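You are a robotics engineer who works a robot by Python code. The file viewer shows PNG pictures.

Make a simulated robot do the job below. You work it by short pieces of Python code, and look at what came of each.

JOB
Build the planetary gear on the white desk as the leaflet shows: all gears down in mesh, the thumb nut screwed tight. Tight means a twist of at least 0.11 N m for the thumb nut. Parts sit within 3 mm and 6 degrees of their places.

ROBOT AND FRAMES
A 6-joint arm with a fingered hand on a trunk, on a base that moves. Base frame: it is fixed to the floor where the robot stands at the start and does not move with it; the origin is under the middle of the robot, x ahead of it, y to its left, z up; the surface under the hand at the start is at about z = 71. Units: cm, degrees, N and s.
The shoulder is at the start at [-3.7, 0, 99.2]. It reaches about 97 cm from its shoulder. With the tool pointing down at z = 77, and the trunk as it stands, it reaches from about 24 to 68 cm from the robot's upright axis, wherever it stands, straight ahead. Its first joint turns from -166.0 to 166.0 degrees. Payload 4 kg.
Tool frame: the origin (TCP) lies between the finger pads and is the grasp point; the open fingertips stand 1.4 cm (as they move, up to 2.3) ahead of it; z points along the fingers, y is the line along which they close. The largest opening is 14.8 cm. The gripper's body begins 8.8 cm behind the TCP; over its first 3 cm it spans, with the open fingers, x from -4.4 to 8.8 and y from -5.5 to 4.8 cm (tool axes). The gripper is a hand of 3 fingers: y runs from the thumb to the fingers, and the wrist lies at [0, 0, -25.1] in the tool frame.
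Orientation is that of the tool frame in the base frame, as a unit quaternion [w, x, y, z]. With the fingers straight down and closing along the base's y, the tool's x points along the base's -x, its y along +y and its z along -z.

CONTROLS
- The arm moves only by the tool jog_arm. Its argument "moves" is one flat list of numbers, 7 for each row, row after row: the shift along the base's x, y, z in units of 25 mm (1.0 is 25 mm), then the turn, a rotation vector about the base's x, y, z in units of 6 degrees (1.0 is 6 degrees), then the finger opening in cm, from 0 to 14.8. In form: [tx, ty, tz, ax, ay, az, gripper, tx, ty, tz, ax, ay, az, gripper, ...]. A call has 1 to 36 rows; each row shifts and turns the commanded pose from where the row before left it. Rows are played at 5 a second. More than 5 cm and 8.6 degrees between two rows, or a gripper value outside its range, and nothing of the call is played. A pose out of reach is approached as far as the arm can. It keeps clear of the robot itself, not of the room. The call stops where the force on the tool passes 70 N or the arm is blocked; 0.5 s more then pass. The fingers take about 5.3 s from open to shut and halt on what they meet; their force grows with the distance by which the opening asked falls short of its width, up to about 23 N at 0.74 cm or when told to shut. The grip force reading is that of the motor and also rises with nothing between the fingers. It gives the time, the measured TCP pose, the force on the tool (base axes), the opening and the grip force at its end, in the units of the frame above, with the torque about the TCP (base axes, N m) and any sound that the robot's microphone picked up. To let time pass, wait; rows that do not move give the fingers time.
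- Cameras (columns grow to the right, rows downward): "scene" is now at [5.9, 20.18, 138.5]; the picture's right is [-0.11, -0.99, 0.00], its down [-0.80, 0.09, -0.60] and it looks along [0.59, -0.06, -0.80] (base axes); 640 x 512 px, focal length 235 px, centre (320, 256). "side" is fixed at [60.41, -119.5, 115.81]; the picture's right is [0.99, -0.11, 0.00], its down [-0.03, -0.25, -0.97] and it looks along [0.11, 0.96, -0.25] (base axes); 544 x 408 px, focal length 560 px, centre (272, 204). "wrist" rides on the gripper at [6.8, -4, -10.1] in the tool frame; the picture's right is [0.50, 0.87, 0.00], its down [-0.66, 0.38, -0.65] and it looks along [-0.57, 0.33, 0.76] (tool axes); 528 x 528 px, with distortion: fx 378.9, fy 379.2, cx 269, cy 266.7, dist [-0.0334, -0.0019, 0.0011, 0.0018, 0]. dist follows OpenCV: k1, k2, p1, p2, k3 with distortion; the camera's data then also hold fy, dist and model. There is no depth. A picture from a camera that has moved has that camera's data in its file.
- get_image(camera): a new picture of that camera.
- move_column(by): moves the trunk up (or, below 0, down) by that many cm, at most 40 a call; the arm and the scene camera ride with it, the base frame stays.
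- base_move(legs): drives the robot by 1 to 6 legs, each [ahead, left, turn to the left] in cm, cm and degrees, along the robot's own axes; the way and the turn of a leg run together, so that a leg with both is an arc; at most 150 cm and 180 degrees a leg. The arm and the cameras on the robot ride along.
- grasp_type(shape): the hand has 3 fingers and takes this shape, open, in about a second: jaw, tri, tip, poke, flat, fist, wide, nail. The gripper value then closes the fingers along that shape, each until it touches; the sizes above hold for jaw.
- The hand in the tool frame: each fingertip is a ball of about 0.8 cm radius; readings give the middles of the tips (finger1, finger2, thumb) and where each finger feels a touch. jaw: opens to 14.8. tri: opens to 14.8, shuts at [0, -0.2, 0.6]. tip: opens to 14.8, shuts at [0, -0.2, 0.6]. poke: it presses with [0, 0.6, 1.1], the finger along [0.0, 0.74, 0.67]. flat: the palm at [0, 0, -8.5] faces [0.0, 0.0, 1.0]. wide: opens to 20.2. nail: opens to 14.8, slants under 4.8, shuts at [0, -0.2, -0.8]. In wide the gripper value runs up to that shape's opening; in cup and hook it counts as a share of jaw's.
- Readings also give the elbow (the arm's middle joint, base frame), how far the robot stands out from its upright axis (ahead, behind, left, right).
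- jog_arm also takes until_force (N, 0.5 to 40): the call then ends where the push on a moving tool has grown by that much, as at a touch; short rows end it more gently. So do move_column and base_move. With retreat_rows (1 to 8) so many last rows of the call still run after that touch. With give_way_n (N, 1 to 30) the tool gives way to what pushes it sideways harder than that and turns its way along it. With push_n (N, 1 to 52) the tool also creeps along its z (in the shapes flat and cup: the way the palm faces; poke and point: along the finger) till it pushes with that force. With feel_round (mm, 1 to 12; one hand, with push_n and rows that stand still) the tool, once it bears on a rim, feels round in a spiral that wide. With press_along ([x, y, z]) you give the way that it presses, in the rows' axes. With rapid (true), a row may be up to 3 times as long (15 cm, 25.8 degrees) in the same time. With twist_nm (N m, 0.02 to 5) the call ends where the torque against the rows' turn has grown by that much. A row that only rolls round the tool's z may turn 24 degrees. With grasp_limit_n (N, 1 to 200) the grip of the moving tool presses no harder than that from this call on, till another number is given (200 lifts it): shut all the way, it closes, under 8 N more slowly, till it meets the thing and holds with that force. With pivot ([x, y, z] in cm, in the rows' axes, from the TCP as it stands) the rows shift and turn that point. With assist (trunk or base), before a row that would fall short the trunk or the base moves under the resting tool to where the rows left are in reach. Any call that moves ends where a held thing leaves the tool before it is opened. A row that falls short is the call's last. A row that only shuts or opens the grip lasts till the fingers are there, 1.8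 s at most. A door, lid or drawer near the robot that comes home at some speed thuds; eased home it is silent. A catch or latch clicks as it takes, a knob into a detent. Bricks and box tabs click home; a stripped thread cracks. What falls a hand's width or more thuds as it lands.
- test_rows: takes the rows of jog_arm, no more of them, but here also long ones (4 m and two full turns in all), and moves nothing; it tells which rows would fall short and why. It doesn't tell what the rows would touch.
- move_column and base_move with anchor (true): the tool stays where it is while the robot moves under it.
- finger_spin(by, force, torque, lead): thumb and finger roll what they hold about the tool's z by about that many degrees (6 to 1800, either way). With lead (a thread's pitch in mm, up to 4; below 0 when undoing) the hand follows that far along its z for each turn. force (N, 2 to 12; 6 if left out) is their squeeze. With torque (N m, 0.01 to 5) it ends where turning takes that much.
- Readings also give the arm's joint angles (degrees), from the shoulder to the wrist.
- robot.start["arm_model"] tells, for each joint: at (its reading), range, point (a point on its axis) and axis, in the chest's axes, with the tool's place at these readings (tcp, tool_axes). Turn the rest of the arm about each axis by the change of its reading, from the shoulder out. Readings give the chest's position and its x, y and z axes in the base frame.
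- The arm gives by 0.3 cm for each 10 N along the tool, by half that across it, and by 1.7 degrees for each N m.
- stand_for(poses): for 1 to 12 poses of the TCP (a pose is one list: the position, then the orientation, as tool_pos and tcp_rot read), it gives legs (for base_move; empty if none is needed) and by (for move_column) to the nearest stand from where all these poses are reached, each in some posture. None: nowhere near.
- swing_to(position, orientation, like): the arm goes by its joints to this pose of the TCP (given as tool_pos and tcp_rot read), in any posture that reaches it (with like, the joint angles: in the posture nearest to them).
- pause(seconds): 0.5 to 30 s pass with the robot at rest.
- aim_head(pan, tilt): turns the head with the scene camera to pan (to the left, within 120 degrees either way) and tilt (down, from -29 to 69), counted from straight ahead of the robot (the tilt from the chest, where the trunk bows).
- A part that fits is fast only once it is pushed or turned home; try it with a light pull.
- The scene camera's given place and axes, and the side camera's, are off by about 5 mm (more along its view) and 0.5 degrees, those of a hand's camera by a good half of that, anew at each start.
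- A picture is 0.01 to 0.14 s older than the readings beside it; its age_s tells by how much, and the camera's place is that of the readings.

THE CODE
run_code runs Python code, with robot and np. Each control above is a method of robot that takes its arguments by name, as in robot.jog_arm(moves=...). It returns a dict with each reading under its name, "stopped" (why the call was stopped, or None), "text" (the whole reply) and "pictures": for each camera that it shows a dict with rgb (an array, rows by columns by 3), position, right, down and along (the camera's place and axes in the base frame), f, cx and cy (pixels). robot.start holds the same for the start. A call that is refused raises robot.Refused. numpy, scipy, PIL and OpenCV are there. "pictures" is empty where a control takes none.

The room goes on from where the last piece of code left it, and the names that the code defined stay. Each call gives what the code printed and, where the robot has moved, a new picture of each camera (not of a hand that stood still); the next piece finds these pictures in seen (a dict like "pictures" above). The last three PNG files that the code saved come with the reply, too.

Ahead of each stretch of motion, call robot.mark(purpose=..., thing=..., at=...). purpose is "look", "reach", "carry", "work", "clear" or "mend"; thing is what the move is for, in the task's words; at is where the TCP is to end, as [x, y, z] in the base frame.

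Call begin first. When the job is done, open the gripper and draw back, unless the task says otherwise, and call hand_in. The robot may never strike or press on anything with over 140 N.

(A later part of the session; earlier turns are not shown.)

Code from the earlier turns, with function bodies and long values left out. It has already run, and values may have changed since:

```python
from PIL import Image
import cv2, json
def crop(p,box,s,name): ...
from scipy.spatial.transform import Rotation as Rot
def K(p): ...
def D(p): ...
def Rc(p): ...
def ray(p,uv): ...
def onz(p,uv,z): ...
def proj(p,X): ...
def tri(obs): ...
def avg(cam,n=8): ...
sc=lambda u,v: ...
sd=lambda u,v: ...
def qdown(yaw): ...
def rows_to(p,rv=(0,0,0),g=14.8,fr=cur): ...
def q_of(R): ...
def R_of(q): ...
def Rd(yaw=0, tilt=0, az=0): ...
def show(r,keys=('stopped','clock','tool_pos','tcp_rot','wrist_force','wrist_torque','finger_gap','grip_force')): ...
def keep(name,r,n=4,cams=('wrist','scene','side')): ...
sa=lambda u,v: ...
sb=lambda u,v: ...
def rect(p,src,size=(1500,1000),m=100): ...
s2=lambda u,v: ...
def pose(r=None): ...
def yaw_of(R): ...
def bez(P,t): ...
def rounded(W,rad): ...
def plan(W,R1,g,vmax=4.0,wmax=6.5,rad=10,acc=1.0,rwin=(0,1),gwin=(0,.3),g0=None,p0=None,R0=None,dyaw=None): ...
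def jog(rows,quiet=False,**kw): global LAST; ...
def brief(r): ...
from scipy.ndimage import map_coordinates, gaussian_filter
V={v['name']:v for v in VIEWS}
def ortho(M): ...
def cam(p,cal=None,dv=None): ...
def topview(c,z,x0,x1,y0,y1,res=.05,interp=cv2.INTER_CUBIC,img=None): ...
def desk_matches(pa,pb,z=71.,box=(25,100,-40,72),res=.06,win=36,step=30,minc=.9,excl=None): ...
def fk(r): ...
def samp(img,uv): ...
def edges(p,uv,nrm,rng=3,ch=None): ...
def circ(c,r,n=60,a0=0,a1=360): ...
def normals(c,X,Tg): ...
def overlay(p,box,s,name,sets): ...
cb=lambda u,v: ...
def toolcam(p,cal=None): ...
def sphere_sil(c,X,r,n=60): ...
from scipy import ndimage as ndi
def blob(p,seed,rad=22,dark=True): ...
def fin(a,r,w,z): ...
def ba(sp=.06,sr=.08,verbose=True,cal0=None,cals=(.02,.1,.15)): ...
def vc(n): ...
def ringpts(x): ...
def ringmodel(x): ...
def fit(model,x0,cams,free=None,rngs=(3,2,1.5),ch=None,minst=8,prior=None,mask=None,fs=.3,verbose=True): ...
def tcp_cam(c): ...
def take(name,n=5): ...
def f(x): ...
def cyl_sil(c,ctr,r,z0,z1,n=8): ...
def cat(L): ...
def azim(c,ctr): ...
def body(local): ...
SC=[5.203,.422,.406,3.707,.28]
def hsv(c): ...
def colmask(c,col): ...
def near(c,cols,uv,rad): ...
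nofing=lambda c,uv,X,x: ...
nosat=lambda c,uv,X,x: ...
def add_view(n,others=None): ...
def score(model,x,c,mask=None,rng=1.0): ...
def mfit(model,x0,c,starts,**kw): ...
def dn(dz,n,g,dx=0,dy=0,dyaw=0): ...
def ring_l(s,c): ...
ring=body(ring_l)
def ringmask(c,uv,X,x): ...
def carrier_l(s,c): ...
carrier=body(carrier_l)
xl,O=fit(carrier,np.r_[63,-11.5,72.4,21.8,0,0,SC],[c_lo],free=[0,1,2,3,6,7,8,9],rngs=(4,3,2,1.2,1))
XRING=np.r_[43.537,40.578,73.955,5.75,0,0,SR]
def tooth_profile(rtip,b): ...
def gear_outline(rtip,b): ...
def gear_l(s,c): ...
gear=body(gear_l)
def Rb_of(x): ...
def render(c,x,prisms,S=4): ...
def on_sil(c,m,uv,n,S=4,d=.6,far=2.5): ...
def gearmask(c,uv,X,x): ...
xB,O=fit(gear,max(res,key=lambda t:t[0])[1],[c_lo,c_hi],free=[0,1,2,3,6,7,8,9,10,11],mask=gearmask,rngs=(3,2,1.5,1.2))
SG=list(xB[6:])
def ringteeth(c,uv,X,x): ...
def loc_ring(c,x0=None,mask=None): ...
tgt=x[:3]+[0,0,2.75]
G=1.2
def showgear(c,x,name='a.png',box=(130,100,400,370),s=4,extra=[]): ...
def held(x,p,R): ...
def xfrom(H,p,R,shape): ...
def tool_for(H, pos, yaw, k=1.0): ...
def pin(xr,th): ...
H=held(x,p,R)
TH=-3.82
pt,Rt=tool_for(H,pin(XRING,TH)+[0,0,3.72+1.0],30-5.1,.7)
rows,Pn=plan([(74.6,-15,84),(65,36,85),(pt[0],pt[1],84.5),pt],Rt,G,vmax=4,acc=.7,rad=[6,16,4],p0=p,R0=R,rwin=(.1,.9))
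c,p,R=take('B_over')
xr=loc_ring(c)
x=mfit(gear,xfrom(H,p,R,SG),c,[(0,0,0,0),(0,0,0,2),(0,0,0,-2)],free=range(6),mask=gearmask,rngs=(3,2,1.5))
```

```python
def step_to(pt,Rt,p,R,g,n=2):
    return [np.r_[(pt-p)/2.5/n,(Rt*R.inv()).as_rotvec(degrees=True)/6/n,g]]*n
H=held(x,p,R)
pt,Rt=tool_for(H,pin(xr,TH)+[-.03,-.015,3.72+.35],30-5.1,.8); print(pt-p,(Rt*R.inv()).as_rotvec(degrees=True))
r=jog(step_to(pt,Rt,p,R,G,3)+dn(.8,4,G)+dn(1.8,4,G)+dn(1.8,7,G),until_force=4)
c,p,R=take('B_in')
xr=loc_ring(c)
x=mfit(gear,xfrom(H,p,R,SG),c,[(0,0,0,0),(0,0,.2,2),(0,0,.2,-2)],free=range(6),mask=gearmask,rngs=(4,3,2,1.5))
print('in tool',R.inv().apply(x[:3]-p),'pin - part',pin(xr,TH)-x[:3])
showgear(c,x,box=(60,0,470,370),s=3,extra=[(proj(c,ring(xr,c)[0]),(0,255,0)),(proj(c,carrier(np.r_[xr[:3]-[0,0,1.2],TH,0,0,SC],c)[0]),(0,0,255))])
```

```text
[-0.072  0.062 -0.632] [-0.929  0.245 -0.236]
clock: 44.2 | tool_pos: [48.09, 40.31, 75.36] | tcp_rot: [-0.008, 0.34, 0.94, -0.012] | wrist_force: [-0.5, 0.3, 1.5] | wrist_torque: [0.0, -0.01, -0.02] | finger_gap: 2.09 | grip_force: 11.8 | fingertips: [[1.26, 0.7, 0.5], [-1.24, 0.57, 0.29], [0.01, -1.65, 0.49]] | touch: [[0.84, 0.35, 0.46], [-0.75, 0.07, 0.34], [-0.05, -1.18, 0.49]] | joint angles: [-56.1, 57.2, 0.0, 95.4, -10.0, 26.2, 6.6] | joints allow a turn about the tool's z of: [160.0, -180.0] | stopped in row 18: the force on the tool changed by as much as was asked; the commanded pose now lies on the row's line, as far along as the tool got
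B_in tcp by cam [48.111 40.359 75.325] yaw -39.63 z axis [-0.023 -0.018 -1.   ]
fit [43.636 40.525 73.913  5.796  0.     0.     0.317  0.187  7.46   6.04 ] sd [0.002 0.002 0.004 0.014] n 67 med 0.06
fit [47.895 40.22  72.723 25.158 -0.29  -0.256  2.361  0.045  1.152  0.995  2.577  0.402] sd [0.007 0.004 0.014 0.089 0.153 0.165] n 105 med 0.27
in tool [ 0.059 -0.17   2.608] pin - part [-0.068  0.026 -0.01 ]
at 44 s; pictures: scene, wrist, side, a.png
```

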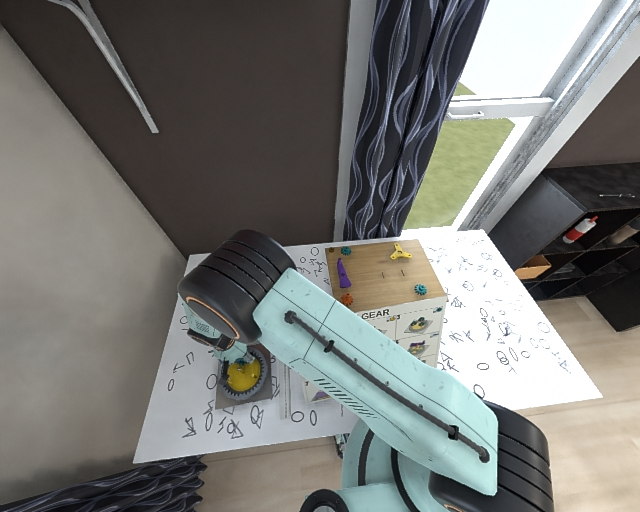

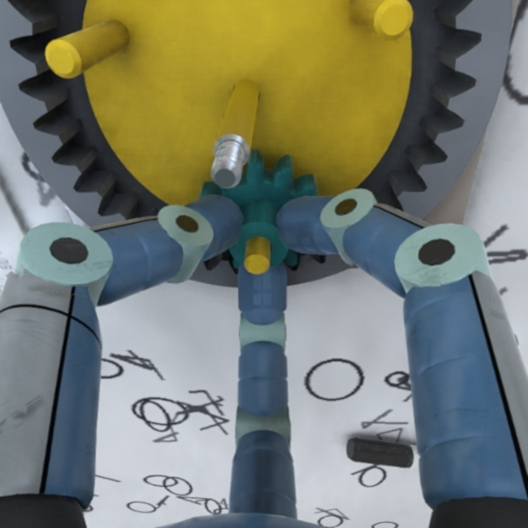

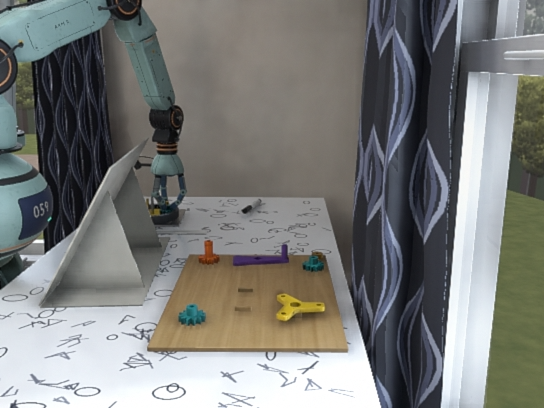

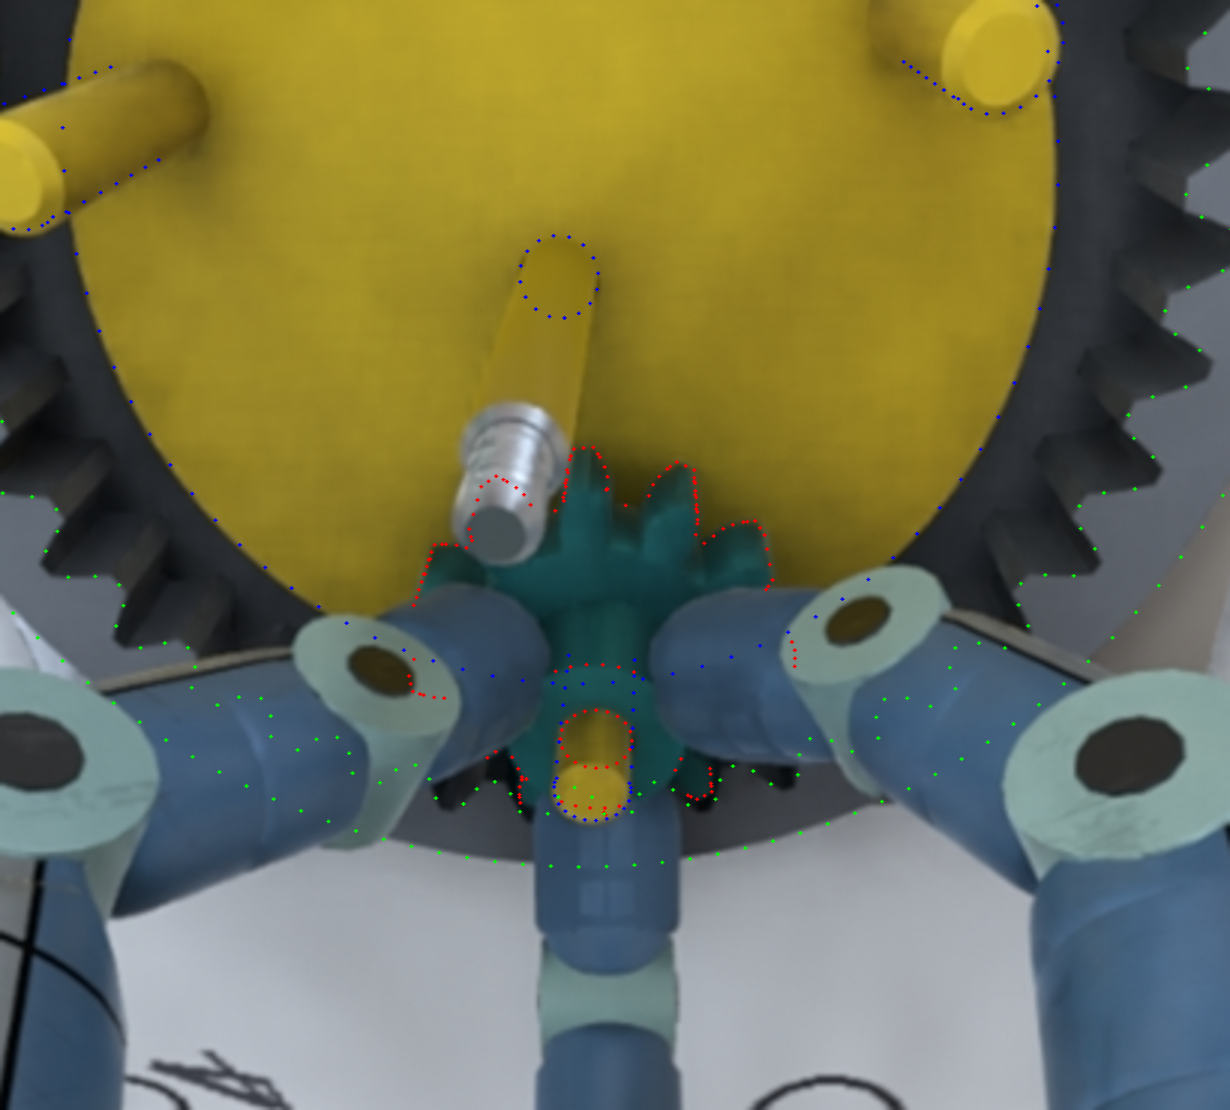

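```python
robot.mark(purpose='clear',thing='first planet gear',at=[48,40.35,83])
rows,Pn=plan([p+[0,0,7.7]],Rd(yaw_of(R)),3.4,vmax=3,acc=.7,p0=p,R0=R)
r=jog(np.vstack([[0,0,0,0,0,0,3.4],rows]))
c,p,R=take('B_rel')
xr=loc_ring(c)
nofg=lambda c,uv,X,x:~near(c,['blue','mint','teal','orange'],uv,3.5)
xa=mfit(carrier,np.r_[xr[:3]-[0,0,1.2],TH,0,0,xl[6:]],c,[(0,0,0,d) for d in (-1,0,1)],free=range(4),rngs=(3,2,1.5,1.2),mask=nofg)
x=mfit(gear,np.r_[pin(xr,xa[3]),25,0,0,SG],c,[(0,0,0,0)],free=range(4),mask=gearmask,rngs=(3,2,1.5))
cs=[vc('car_hi'),vc('car_lo'),vc('B_pre')]
res=[]
for ph in range(0,30,5):
    x,O=fit(gear,np.r_[82.1,-6.3,71.9,ph,0,0,SG],cs,free=[0,1,3],mask=gearmask,rngs=(3,3,2,2),verbose=False)
    res.append((sum(score(gear,x,k,gearmask,2) for k in cs),x))
print([(round(a),b[[0,1,3]].round(2)) for a,b in res]); xA=max(res,key=lambda t:t[0])[1]
showgear(cs[0],xA,box=(200,280,280,350),s=9)
```

```text
clock: 46.9 | tool_pos: [48.15, 40.17, 83.06] | tcp_rot: [0.0, 0.34, 0.94, -0.002] | wrist_force: [0.1, -0.1, 0.3] | wrist_torque: [0.0, -0.02, 0.02] | finger_gap: 3.29 | grip_force: 0.2 | fingertips: [[2.14, 1.18, 0.43], [-2.19, 1.25, 0.55], [0.03, -2.47, 0.57]] | joint angles: [-56.9, 46.9, 0.0, 100.6, -10.0, 29.9, 6.9] | joints allow a turn about the tool's z of: [160.0, -180.0]
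B_rel tcp by cam [48.1   40.226 83.148] yaw -39.70 z axis [ 0.    -0.004 -1.   ]
fit [43.592 40.525 74.118  5.709  0.     0.     0.317  0.187  7.46   6.04 ] sd [0.003 0.003 0.009 0.02 ] n 92 med 0.08
fit [43.637 40.507 72.94  -4.201  0.     0.     5.203  0.422  0.406  3.715  0.28 ] sd [0.006 0.003 0.01  0.111] n 53 med 0.08
fit [47.819 40.217 72.999 25.043  0.     0.     2.361  0.045  1.152  0.995  2.577  0.402] sd [0.007 0.002 0.019 0.054] n 230 med 0.23
[(143, array([82.13, -6.31,  8.91])), (143, array([82.13, -6.31,  8.93])), (143, array([82.13, -6.31,  8.93])), (143, array([82.13, -6.31,  8.94])), (143, array([82.13, -6.31,  8.92])), (76, array([82.16, -6.33, 22.71]))]
at 47 s; pictures: scene, wrist, side, a.png
```

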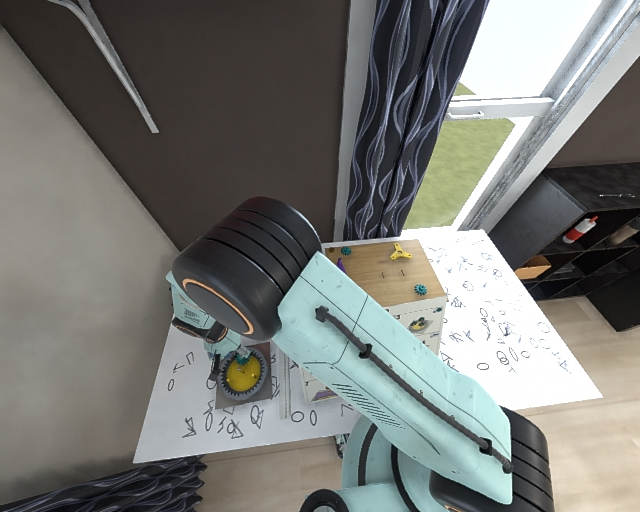

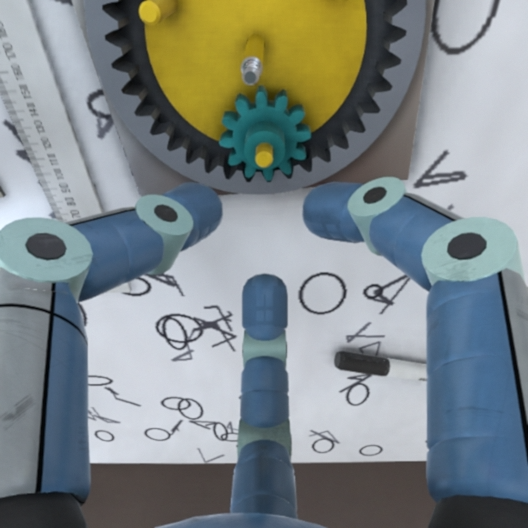

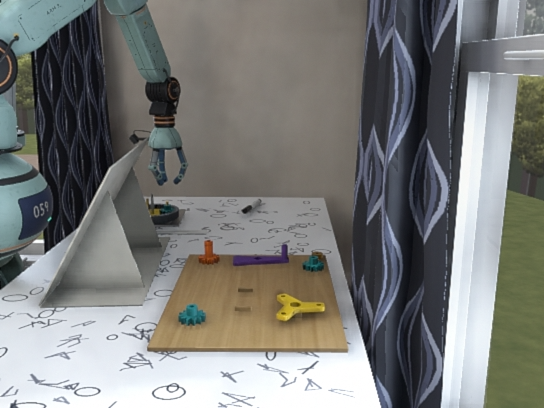

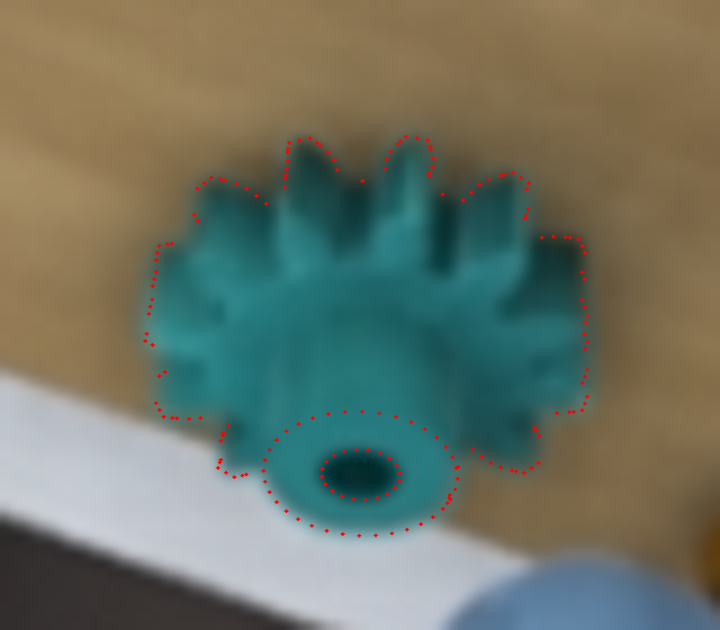

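```python
sift=cv2.SIFT_create(contrastThreshold=.01)
def kp(c):
    g=cv2.createCLAHE(3,(8,8)).apply(cv2.resize(cv2.cvtColor(c['rgb'],cv2.COLOR_RGB2GRAY),None,fx=2,fy=2,interpolation=cv2.INTER_CUBIC))
    k,d=sift.detectAndCompute(g,None); return (np.array([q.pt for q in k])+.5)/2-.5,d
out=[]
for a,b in (('car_hi','car_lo'),('car_lo','B_pre'),('car_hi','B_pre')):
    ca,cb_=vc(a),vc(b); ka,da=kp(ca); kb,db=kp(cb_)
    for m,n in cv2.BFMatcher().knnMatch(da,db,2):
        if m.distance<.8*n.distance:
            X,e=tri([(ca,ka[m.queryIdx]),(cb_,kb[m.trainIdx])])
            if np.abs(e).max()<1.0 and 86<X[0]<130 and abs(X[2]-71)>1.5: out.append(X)
out=np.array(out); print(out[np.argsort(out[:,1])].round(1))
rows,Pn=plan([(66,37,86),(82.13,-6.31,84.5),(82.13,-6.31,76.6)],Rd(-17),3.5,vmax=4.2,acc=.9,rad=[18,6],p0=p,R0=R)
print(len(rows),robot.test_rows(moves=list(rows.ravel())+[0,0,-.8,0,0,0,3.5])['text'])
```

```text
[[ 88.  -26.1  74.3]
 [ 88.2 -25.2  74. ]
 [ 88.2 -25.1  74.6]
 [ 88.3 -25.   75.1]
 [ 91.4 -24.9  67.5]
 [ 91.7 -23.3  74.1]
 [ 91.8 -19.7  68.7]
 [ 93.2 -19.5  77.9]
 [ 93.  -19.2  77. ]
 [ 92.8 -19.   77.8]
 [ 88.6 -14.8  75.1]
 [ 88.6 -14.8  72.6]
 [ 88.4 -14.3  72.9]
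 [ 89.4 -13.3  75.6]
 [ 90.9 -12.8  74.7]
 [ 95.6 -12.1  75. ]
 [ 92.3 -12.1  74.1]
 [ 95.4 -11.8  72.6]
 [ 95.3 -11.8  73.2]
 [ 95.3 -11.7  73.2]
 [ 95.3 -11.6  73.8]
 [ 96.7 -11.4  73.2]
 [ 93.6 -11.3  68.1]
 [ 95.3 -11.2  75.2]]
22 every row is in reach
fingertips at the last pose, as now bent (base frame): [[80.4, -4.4, 74.1], [84.5, -5.6, 74.0], [81.3, -8.6, 74.0]]
at 47 s; pictures: scene, wrist, side
```

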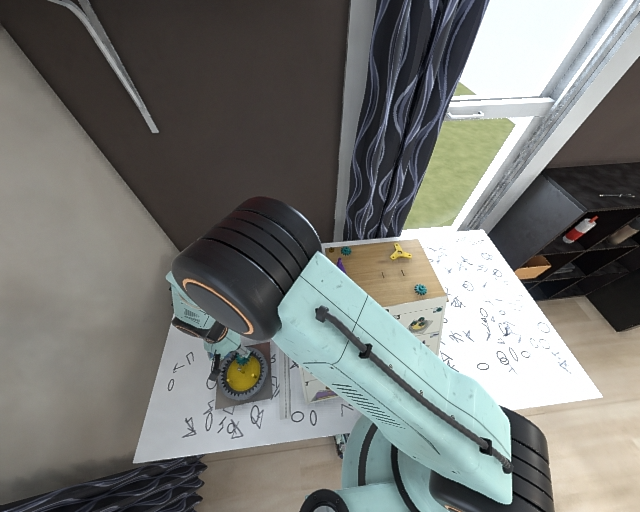

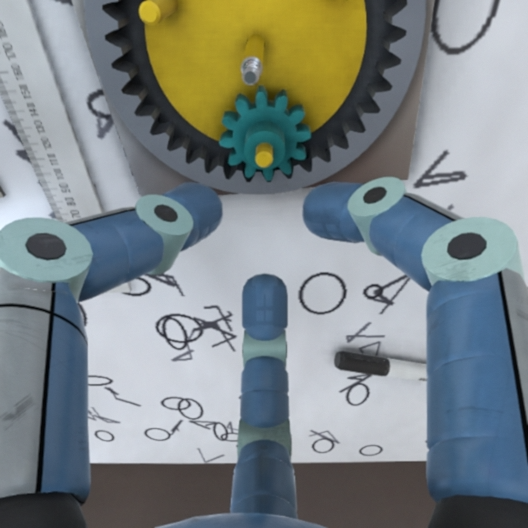

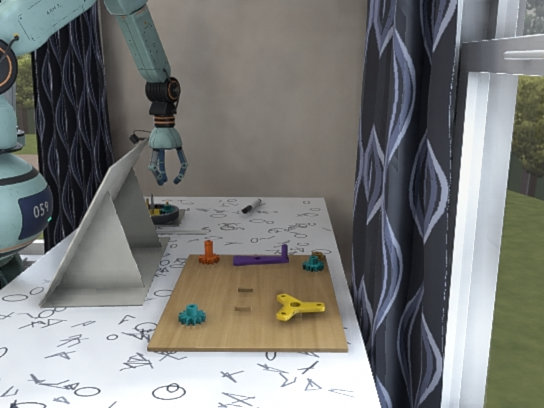

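```python
robot.mark(purpose='reach',thing='second planet gear',at=[82.13,-6.31,74.55])
r=jog(rows); c,p,R=take('A_pre'); print(r['elbow'])
x=mfit(gear,xA,c,[(0,0,0,0)],free=range(4),mask=gearmask,rngs=(6,5,4,3,2,1.5))
showgear(c,x,box=(130,60,400,330))
```

```text
clock: 51.8 | tool_pos: [82.17, -6.08, 76.52] | tcp_rot: [0.0, 0.147, 0.989, 0.002] | wrist_force: [0.3, -0.4, -0.4] | wrist_torque: [-0.04, -0.02, -0.01] | finger_gap: 3.34 | grip_force: 0.0 | fingertips: [[2.13, 1.29, 0.6], [-2.19, 1.25, 0.55], [0.03, -2.63, 0.64]] | joint angles: [-1.7, 73.9, 0.0, 45.1, 0.0, 55.3, -79.6] | joints allow a turn about the tool's z of: [250.0, -90.0]
A_pre tcp by cam [82.164 -6.205 76.58 ] yaw -16.94 z axis [ 0.001  0.002 -1.   ]
[51.71, -2.82, 118.19]
fit [82.027 -6.313 71.991  9.15   0.     0.     2.361  0.045  1.152  0.995  2.577  0.402] sd [0.007 0.002 0.013 0.053] n 169 med 0.27
at 52 s; pictures: scene, wrist, side, a.png
```

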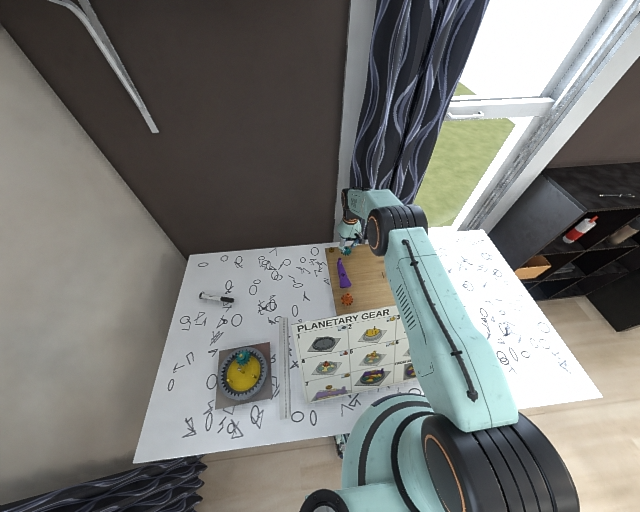

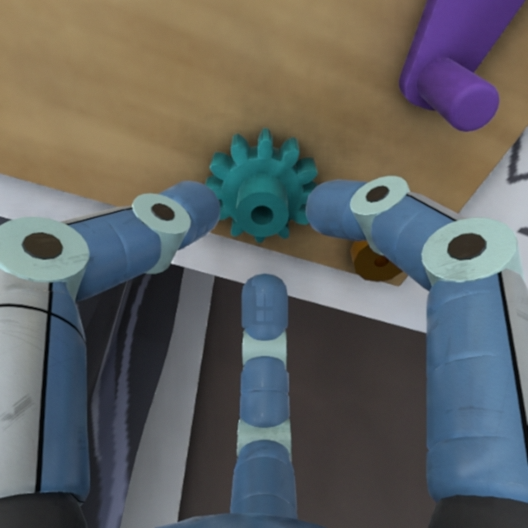

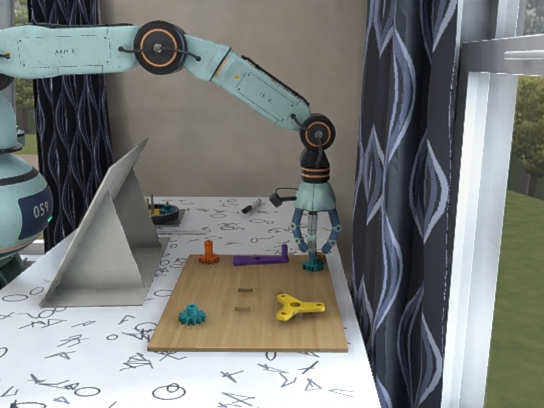

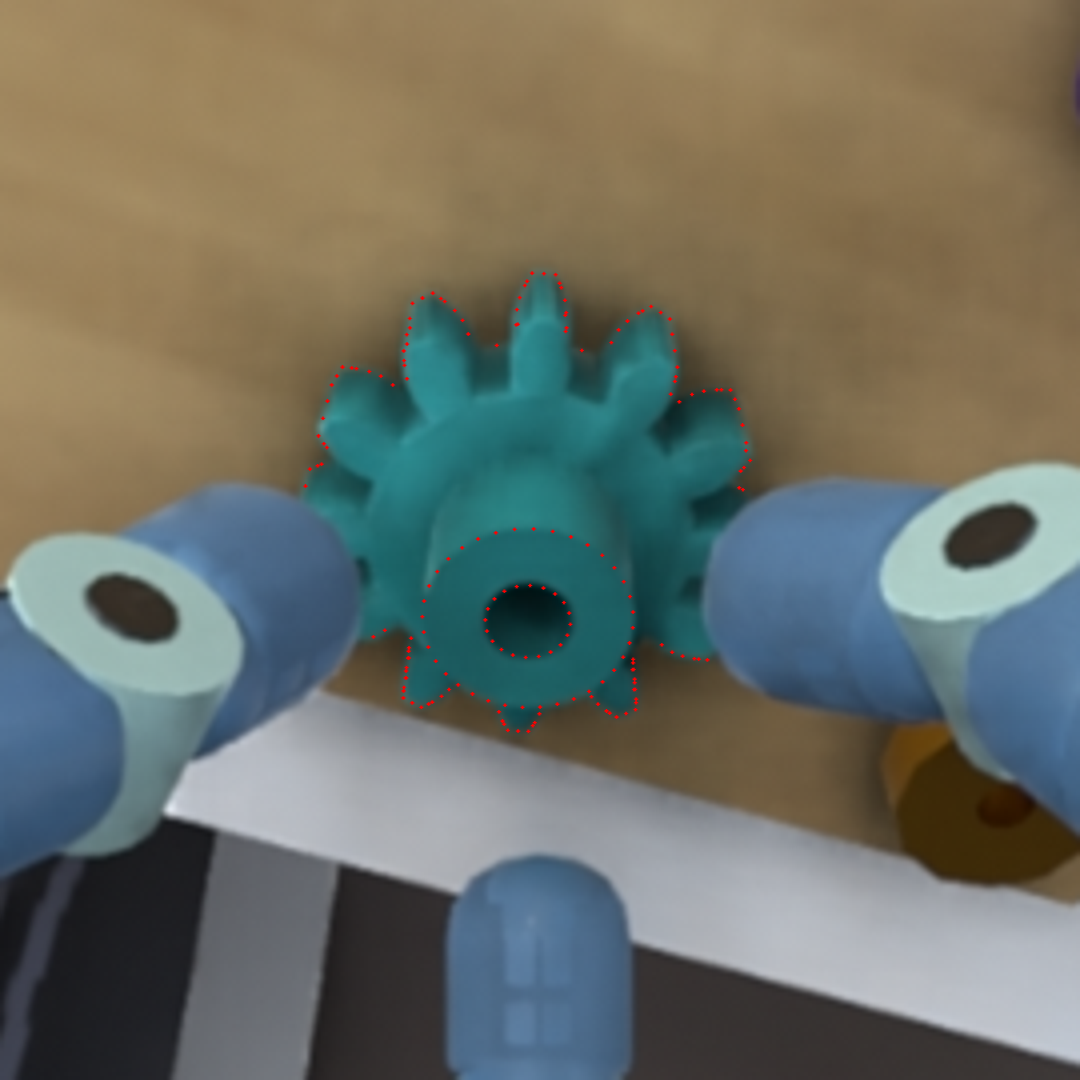

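```python
def grip_gear(x,p,R,yaw,name,h=2.66,shape=None):
    Rt=Rd(yaw); tgt=x[:3]-Rt.apply([.04,-.08,h])
    rows,Pn=plan([tgt],Rt,3.5,vmax=1,acc=.5,p0=p,R0=R)
    r=jog(np.vstack([rows,[[0,0,0,0,0,0,G]]*2]),grasp_limit_n=12); c,p,R=take(name)
    x=mfit(gear,np.r_[p+R.apply([.06,-.12,h-.13]),x[3:]],c,[(0,0,0,d) for d in (-4,0,4,8)],free=range(6),mask=gearmask,rngs=(5,4,3,2,1.5))
    print('in tool',R.inv().apply(x[:3]-p)); showgear(c,x); return c,p,R,x
c,p,R,x=grip_gear(x,p,R,-17,'A_grip')
```

```text
clock: 54.1 | tool_pos: [82.1, -6.21, 74.76] | tcp_rot: [0.001, 0.147, 0.989, 0.002] | wrist_force: [-1.4, 0.8, 0.4] | mean force: [-0.08, 0.1, 0.08] | wrist_torque: [0.0, -0.02, -0.02] | finger_gap: 1.77 | grip_force: 11.7 | fingertips: [[1.28, 0.76, 0.54], [-1.07, 0.69, 0.47], [-0.01, -1.59, 0.57]] | touch: [[0.8, 0.42, 0.48], [-0.9, 0.34, 0.42], [0.0, -1.13, 0.44]] | joint angles: [-1.6, 76.3, 0.0, 43.2, 0.0, 54.8, -79.7] | joints allow a turn about the tool's z of: [250.0, -90.0]
A_grip tcp by cam [82.117 -6.276 74.766] yaw -16.89 z axis [ 0.     0.002 -1.   ]
fit [82.12  -6.342 72.137  7.551  1.901 -1.247  2.361  0.045  1.152  0.995  2.577  0.402] sd [0.008 0.003 0.014 0.073 0.149 0.159] n 99 med 0.23
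in tool [-0.023 -0.068  2.629]
at 54 s; pictures: scene, wrist, side, a.png
```

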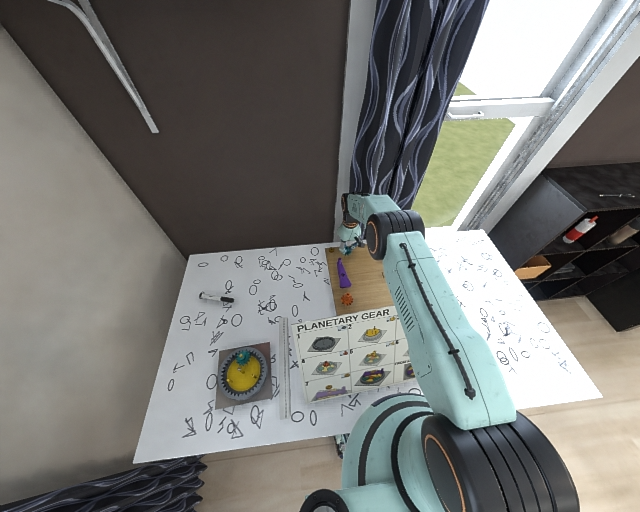

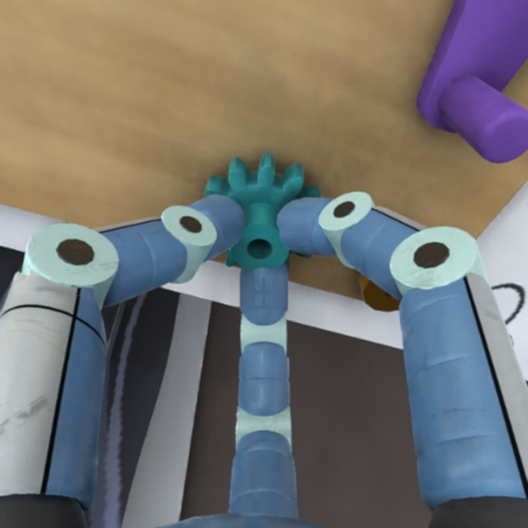

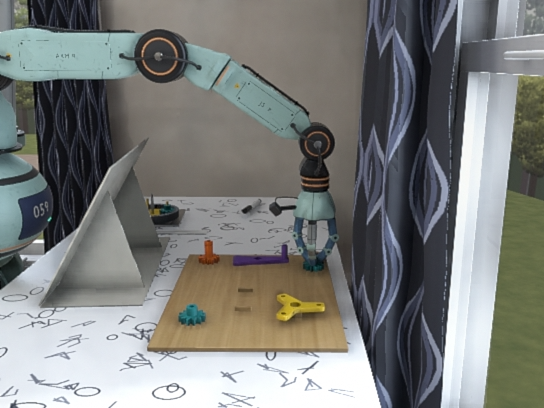

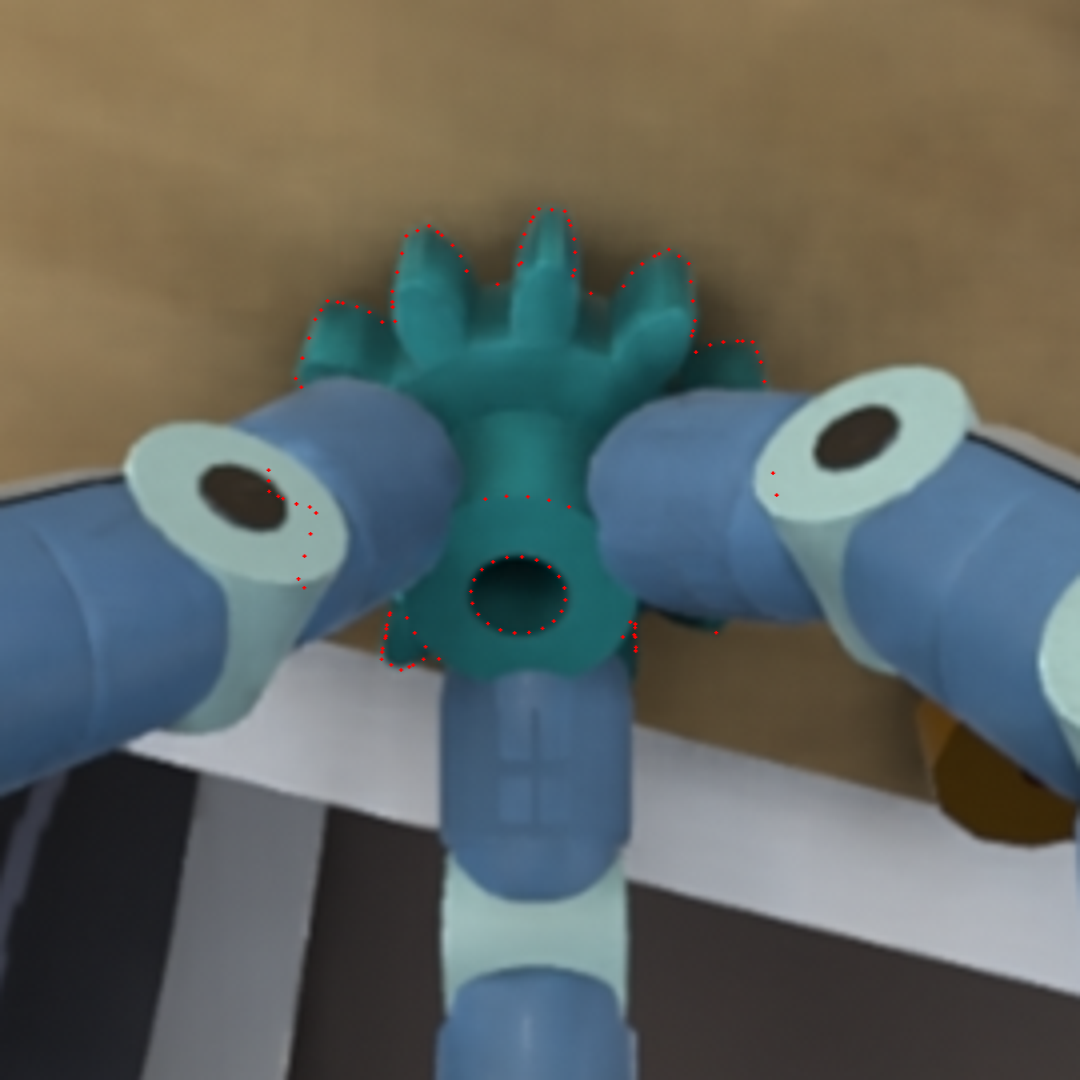

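```python
H=held(x,p,R); TH=-4.03; PH=-4.75
pt,Rt=tool_for(H,pin(XRING,TH+120)+[0,0,3.72+1.0],PH,.9)
robot.mark(purpose='carry',thing='second planet gear',at=list(pt-[0,0,4.72]))
rows,Pn=plan([(p[0]-.3,p[1],85),(65,35,86),(pt[0],pt[1],85.5),pt],Rt,G,vmax=4,acc=.7,rad=[4.5,16,3],p0=p,R0=R,rwin=(.1,.9))
print(len(rows),pt,yaw_of(Rt))
r=jog(rows); c,p,R=take('A_over')
def over(c,p,R,H,k):
    xr=loc_ring(c)
    xa=mfit(carrier,np.r_[xr[:3]-[0,0,1.2],TH,0,0,xl[6:]],c,[(0,0,0,d) for d in (-1,0,1)],free=range(4),rngs=(3,2,1.5,1.2),mask=nofg)
    x=mfit(gear,xfrom(H,p,R,SG),c,[(0,0,0,0),(0,0,0,2),(0,0,0,-2)],free=range(6),mask=gearmask,rngs=(3,2,1.5))
    print('in tool',R.inv().apply(x[:3]-p),'pin - part',pin(xr,TH+120*k)-x[:3],'by carrier',pin(xa,xa[3]+120*k)+[0,0,1.2]-x[:3])
    showgear(c,x,box=(0,0,528,370),s=2.6,extra=[(proj(c,ring(xr,c)[0]),(0,255,0)),(proj(c,carrier(xa,c)[0]),(0,0,255))])
    return xr,xa,x
xr,xa,x=over(c,p,R,H,1)
```

```text
27 [41.776 44.486 80.101] -29.18437911412951
clock: 59.8 | tool_pos: [41.61, 44.57, 79.98] | tcp_rot: [-0.01, 0.252, 0.968, -0.014] | wrist_force: [-0.6, -0.6, -0.5] | wrist_torque: [-0.04, 0.02, 0.01] | finger_gap: 1.91 | grip_force: 12.1 | fingertips: [[1.28, 0.76, 0.54], [-1.07, 0.69, 0.47], [-0.01, -1.59, 0.57]] | touch: [[0.84, 0.27, 0.54], [-0.89, 0.33, 0.55], [0.02, -1.03, 0.56]] | joint angles: [-64.9, 51.8, 0.0, 98.6, -9.4, 29.5, 4.1] | joints allow a turn about the tool's z of: [160.0, -170.0]
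A_over tcp by cam [41.564 44.557 80.031] yaw -29.17 z axis [-0.027 -0.024 -0.999]
fit [43.473 40.53  73.892  5.685  0.     0.     0.317  0.187  7.46   6.04 ] sd [0.004 0.004 0.01  0.025] n 89 med 0.07
fit [43.503 40.514 72.698 -4.161  0.     0.     5.203  0.422  0.406  3.715  0.28 ] sd [0.004 0.005 0.01  0.076] n 81 med 0.10
fit [41.43  44.325 77.446 -4.722 -2.187  0.676  2.361  0.045  1.152  0.995  2.577  0.402] sd [0.008 0.004 0.014 0.1   0.137 0.15 ] n 90 med 0.22
in tool [-0.026 -0.179  2.592] pin - part [ 0.204 -0.02  -4.754] by carrier [ 0.242 -0.031 -4.747]
at 60 s; pictures: scene, wrist, side, a.png
```

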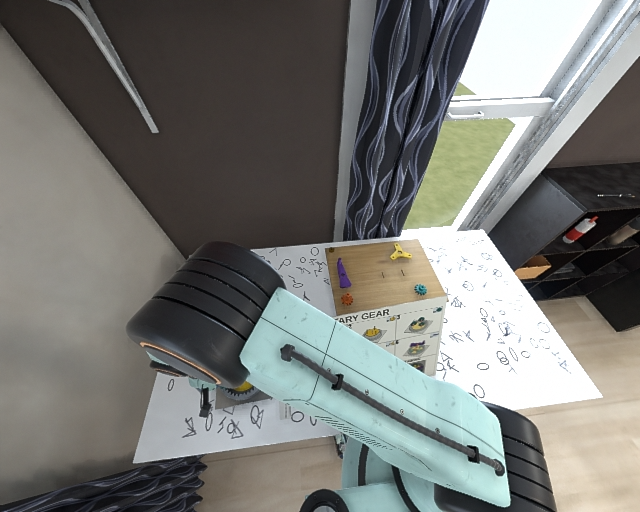

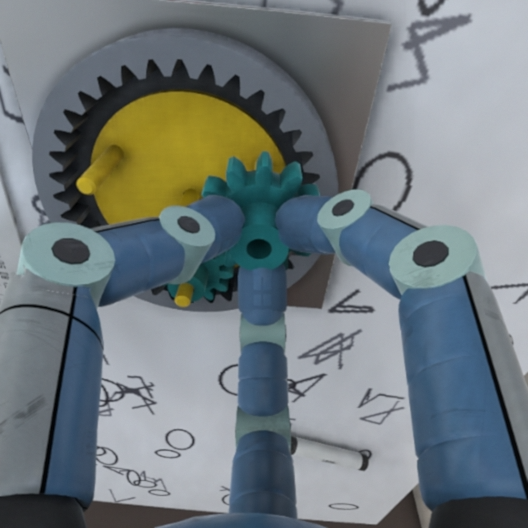

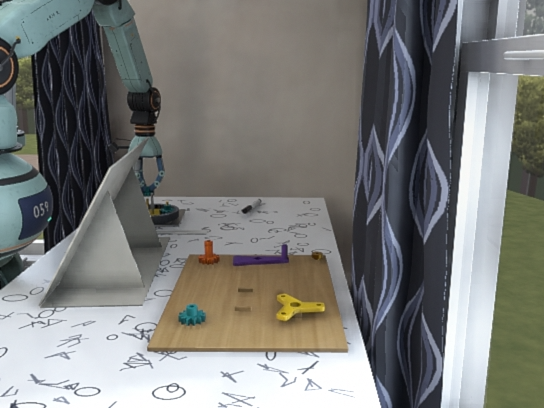

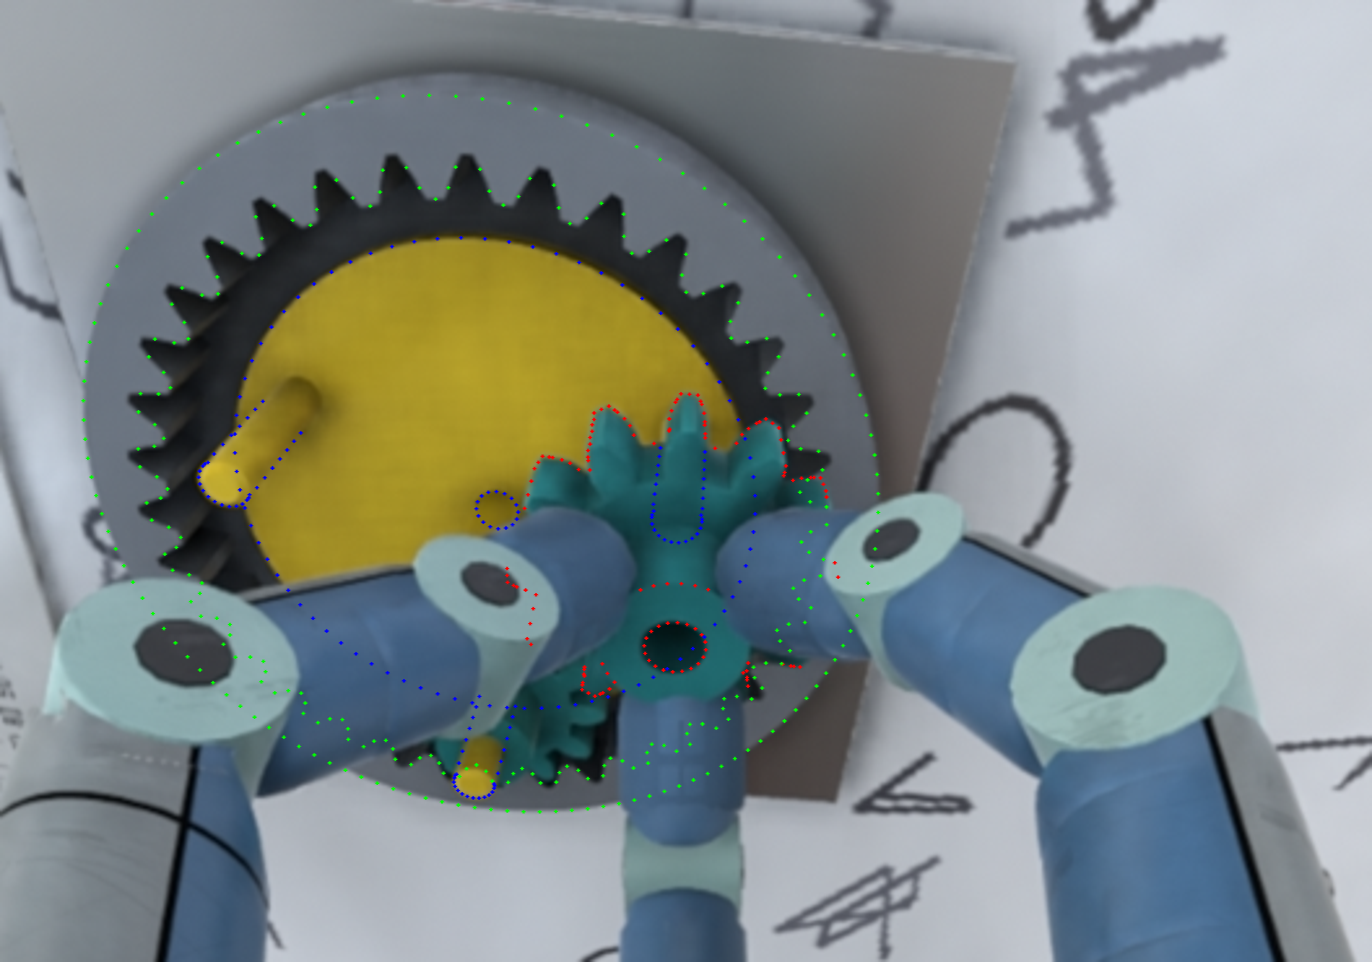

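```python
def zoom(c,box,s,sets=[],gain=1.0):
    q=dict(rgb=np.clip(255*(c['rgb']/255.)**(1/gain),0,255).astype(np.uint8)); return overlay(q,box,s,None,sets)
box=(190,140,335,280)
uv=proj(c,gear(x,c)[0])
Image.fromarray(np.hstack([zoom(V['A_grip']['wrist'],box,5.4,gain=1.5),zoom(c,box,5.4,[(uv[gearmask(c,uv,None,x)],(255,0,0))],1.5)])).save('a.png')
def chan(c,w):
    # a picture of one linear colour mix, so that edges are not pulled by a bright background
    lin=(c['rgb'].astype(np.float32)/255)**2.2; g=lin@np.array(w,np.float32)
    q={k:v for k,v in c.items() if k!='_s'}; hsv(c); q['_h']=c['_h']
    q['_s']=cv2.resize(cv2.GaussianBlur(np.repeat(g[...,None],3,2)*800,(0,0),.5),None,fx=4,fy=4,interpolation=cv2.INTER_CUBIC); return q,g
lin=(c['rgb'].astype(float)/255)**2.2
yel=lin[120:140,190:220].mean((0,1)); gry=lin[40:50,170:200].mean((0,1)); w=np.cross(yel,gry); w/=np.linalg.norm(w); w*=np.sign(w@lin[200,262]); print(w)
q,g=chan(c,w)
x2_=mfit(gear,x,q,[(0,0,0,0),(0,0,0,2,2),(0,0,0,-2)],free=range(6),mask=gearmask,rngs=(3,2,1.5))
uv=proj(c,gear(x2_,c)[0])
overlay(dict(rgb=np.repeat(np.clip(g*2500+30,0,255).astype(np.uint8)[...,None],3,2)),box,7,'b.png',[(uv[gearmask(c,uv,None,x2_)],(255,0,0))])
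```

```text
[-0.581  0.778 -0.236]
fit [41.365 44.34  77.544 -4.683 -0.862  0.534  2.361  0.045  1.152  0.995  2.577  0.402] sd [0.008 0.005 0.016 0.111 0.147 0.203] n 79 med 0.24
at 60 s; pictures: a.png, b.png
```

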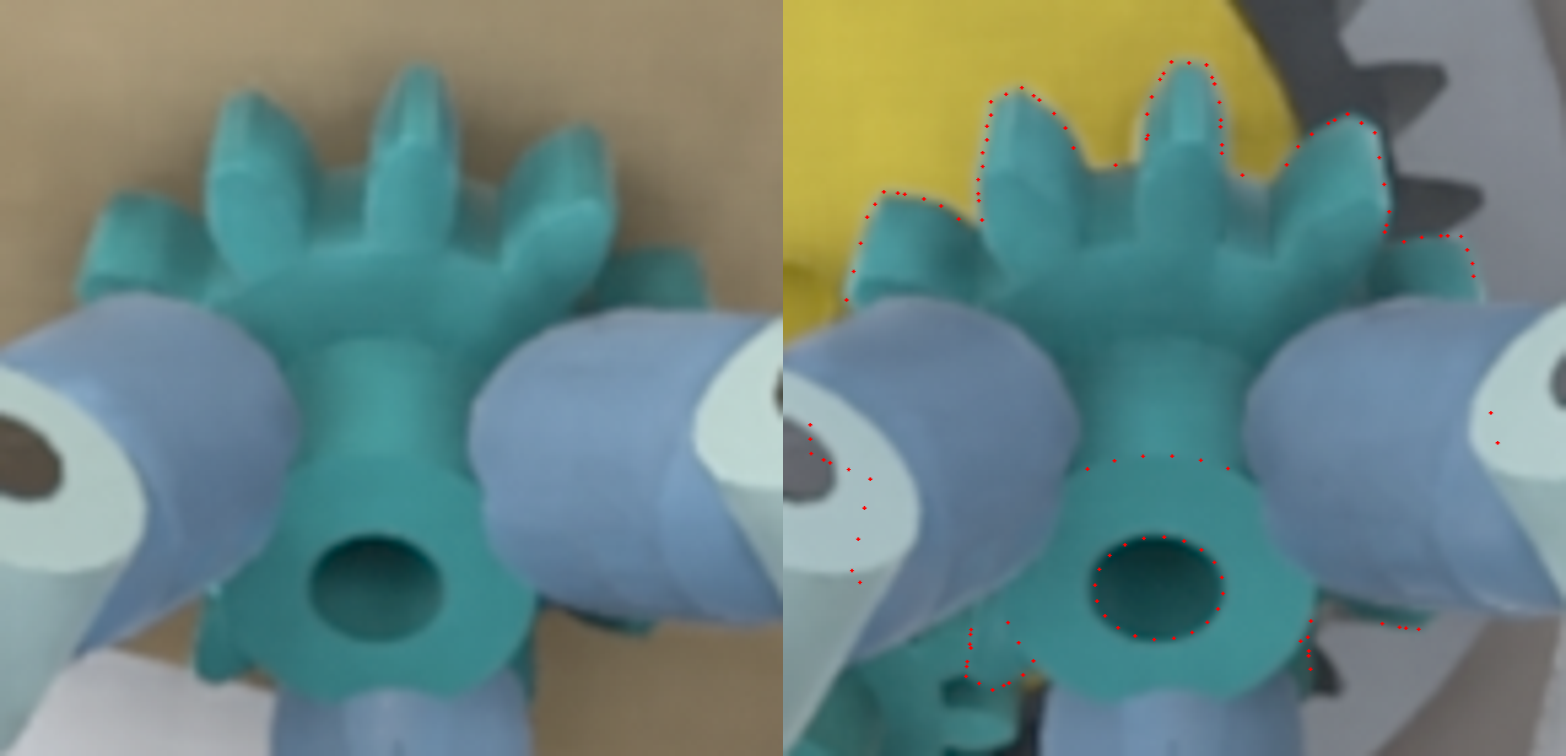

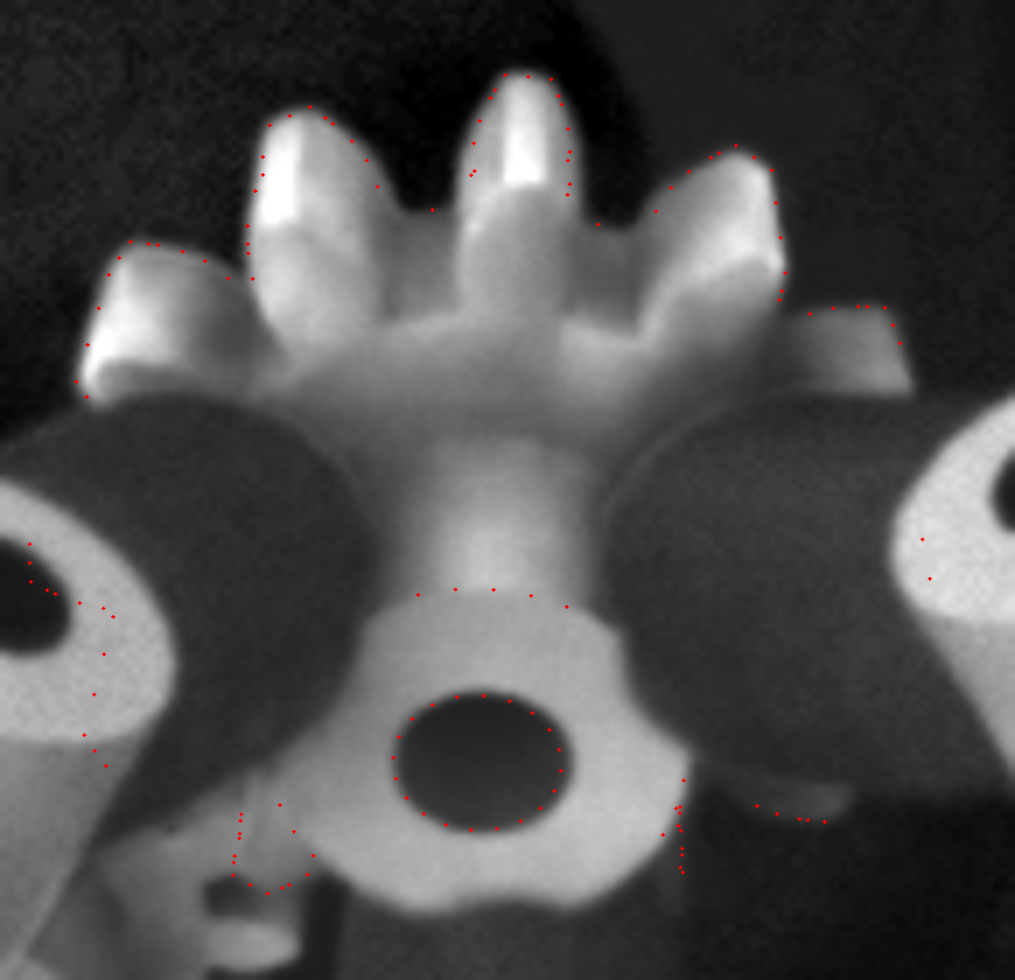

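```python
SG[5]=.42
def gearmask(c,uv,X,x):
    s=x[6:]; m=render(c,x,[(gear_outline(s[0],s[1]),0,s[2]),(circ((0,0,0),s[3],36)[0],0,s[4])])
    n=normals(c,*gear(x,c))[1]; ok=on_sil(c,m,uv,n); ok[:56]=True
    if '_fd' not in c:
        f=ndi.binary_opening(colmask(c,'blue'))|ndi.binary_opening(colmask(c,'mint'),iterations=3)
        holes=ndi.binary_fill_holes(ndi.binary_opening(colmask(c,'mint'),iterations=1)); f|=ndi.binary_opening(holes,iterations=4)
        c['_fd']=ndi.distance_transform_edt(~f)
    return ok&(map_coordinates(c['_fd'],[uv[:,1],uv[:,0]],order=1,mode='nearest')>3.5)
x=mfit(gear,x,c,[(0,0,0,0),(0,0,0,0,1.5)],free=range(6),mask=gearmask,rngs=(2,1.5))
H=held(x,p,R)
pt,Rt=tool_for(H,pin(xr,TH+120-.08)+[.04,-.015,3.72+.35],-4.7,1.); print(pt-p,(Rt*R.inv()).as_rotvec(degrees=True))
r=jog(step_to(pt,Rt,p,R,G,3)+dn(.8,4,G)+dn(1.8,4,G)+dn(1.8,7,G),until_force=4)
c,p,R=take('A_in'); xr,xa,x=over(c,p,R,H,1)
```

```text
fit [41.425 44.333 77.454 -4.565 -2.004  0.63   2.361  0.045  1.152  0.995  2.577  0.402] sd [0.008 0.004 0.014 0.098 0.138 0.151] n 91 med 0.23
[ 0.226 -0.131 -0.685] [ 2.003 -0.632 -0.134]
clock: 64.0 | tool_pos: [41.8, 44.42, 75.43] | tcp_rot: [-0.01, 0.256, 0.967, 0.002] | wrist_force: [0.4, 0.0, 2.2] | wrist_torque: [-0.03, 0.04, 0.0] | finger_gap: 1.93 | grip_force: 11.9 | fingertips: [[1.23, 0.53, 0.44], [-1.07, 0.69, 0.47], [-0.01, -1.59, 0.57]] | touch: [[0.88, 0.25, 0.51], [-0.84, 0.16, 0.52], [0.04, -1.13, 0.48]] | joint angles: [-63.8, 57.2, 0.0, 97.8, -10.3, 23.1, 4.6] | joints allow a turn about the tool's z of: [160.0, -170.0] | stopped in row 18: the force on the tool changed by as much as was asked; the commanded pose now lies on the row's line, as far along as the tool got
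A_in tcp by cam [41.904 44.54  75.315] yaw -29.53 z axis [-0.017  0.009 -1.   ]
fit [43.592 40.65  73.928  5.743  0.     0.     0.317  0.187  7.46   6.04 ] sd [0.003 0.003 0.005 0.02 ] n 88 med 0.10
fit [43.625 40.619 72.724 -4.03   0.     0.     5.203  0.422  0.406  3.715  0.28 ] sd [0.004 0.005 0.007 0.086] n 60 med 0.10
fit [41.798 44.396 72.74  -4.605  0.388 -0.289  2.361  0.045  1.152  0.995  2.577  0.42 ] sd [0.01  0.003 0.015 0.069 0.135 0.139] n 89 med 0.22
in tool [-0.03  -0.176  2.576] pin - part [-0.046  0.03  -0.011] by carrier [-0.012 -0.001 -0.015]
at 64 s; pictures: scene, wrist, side, a.png
```

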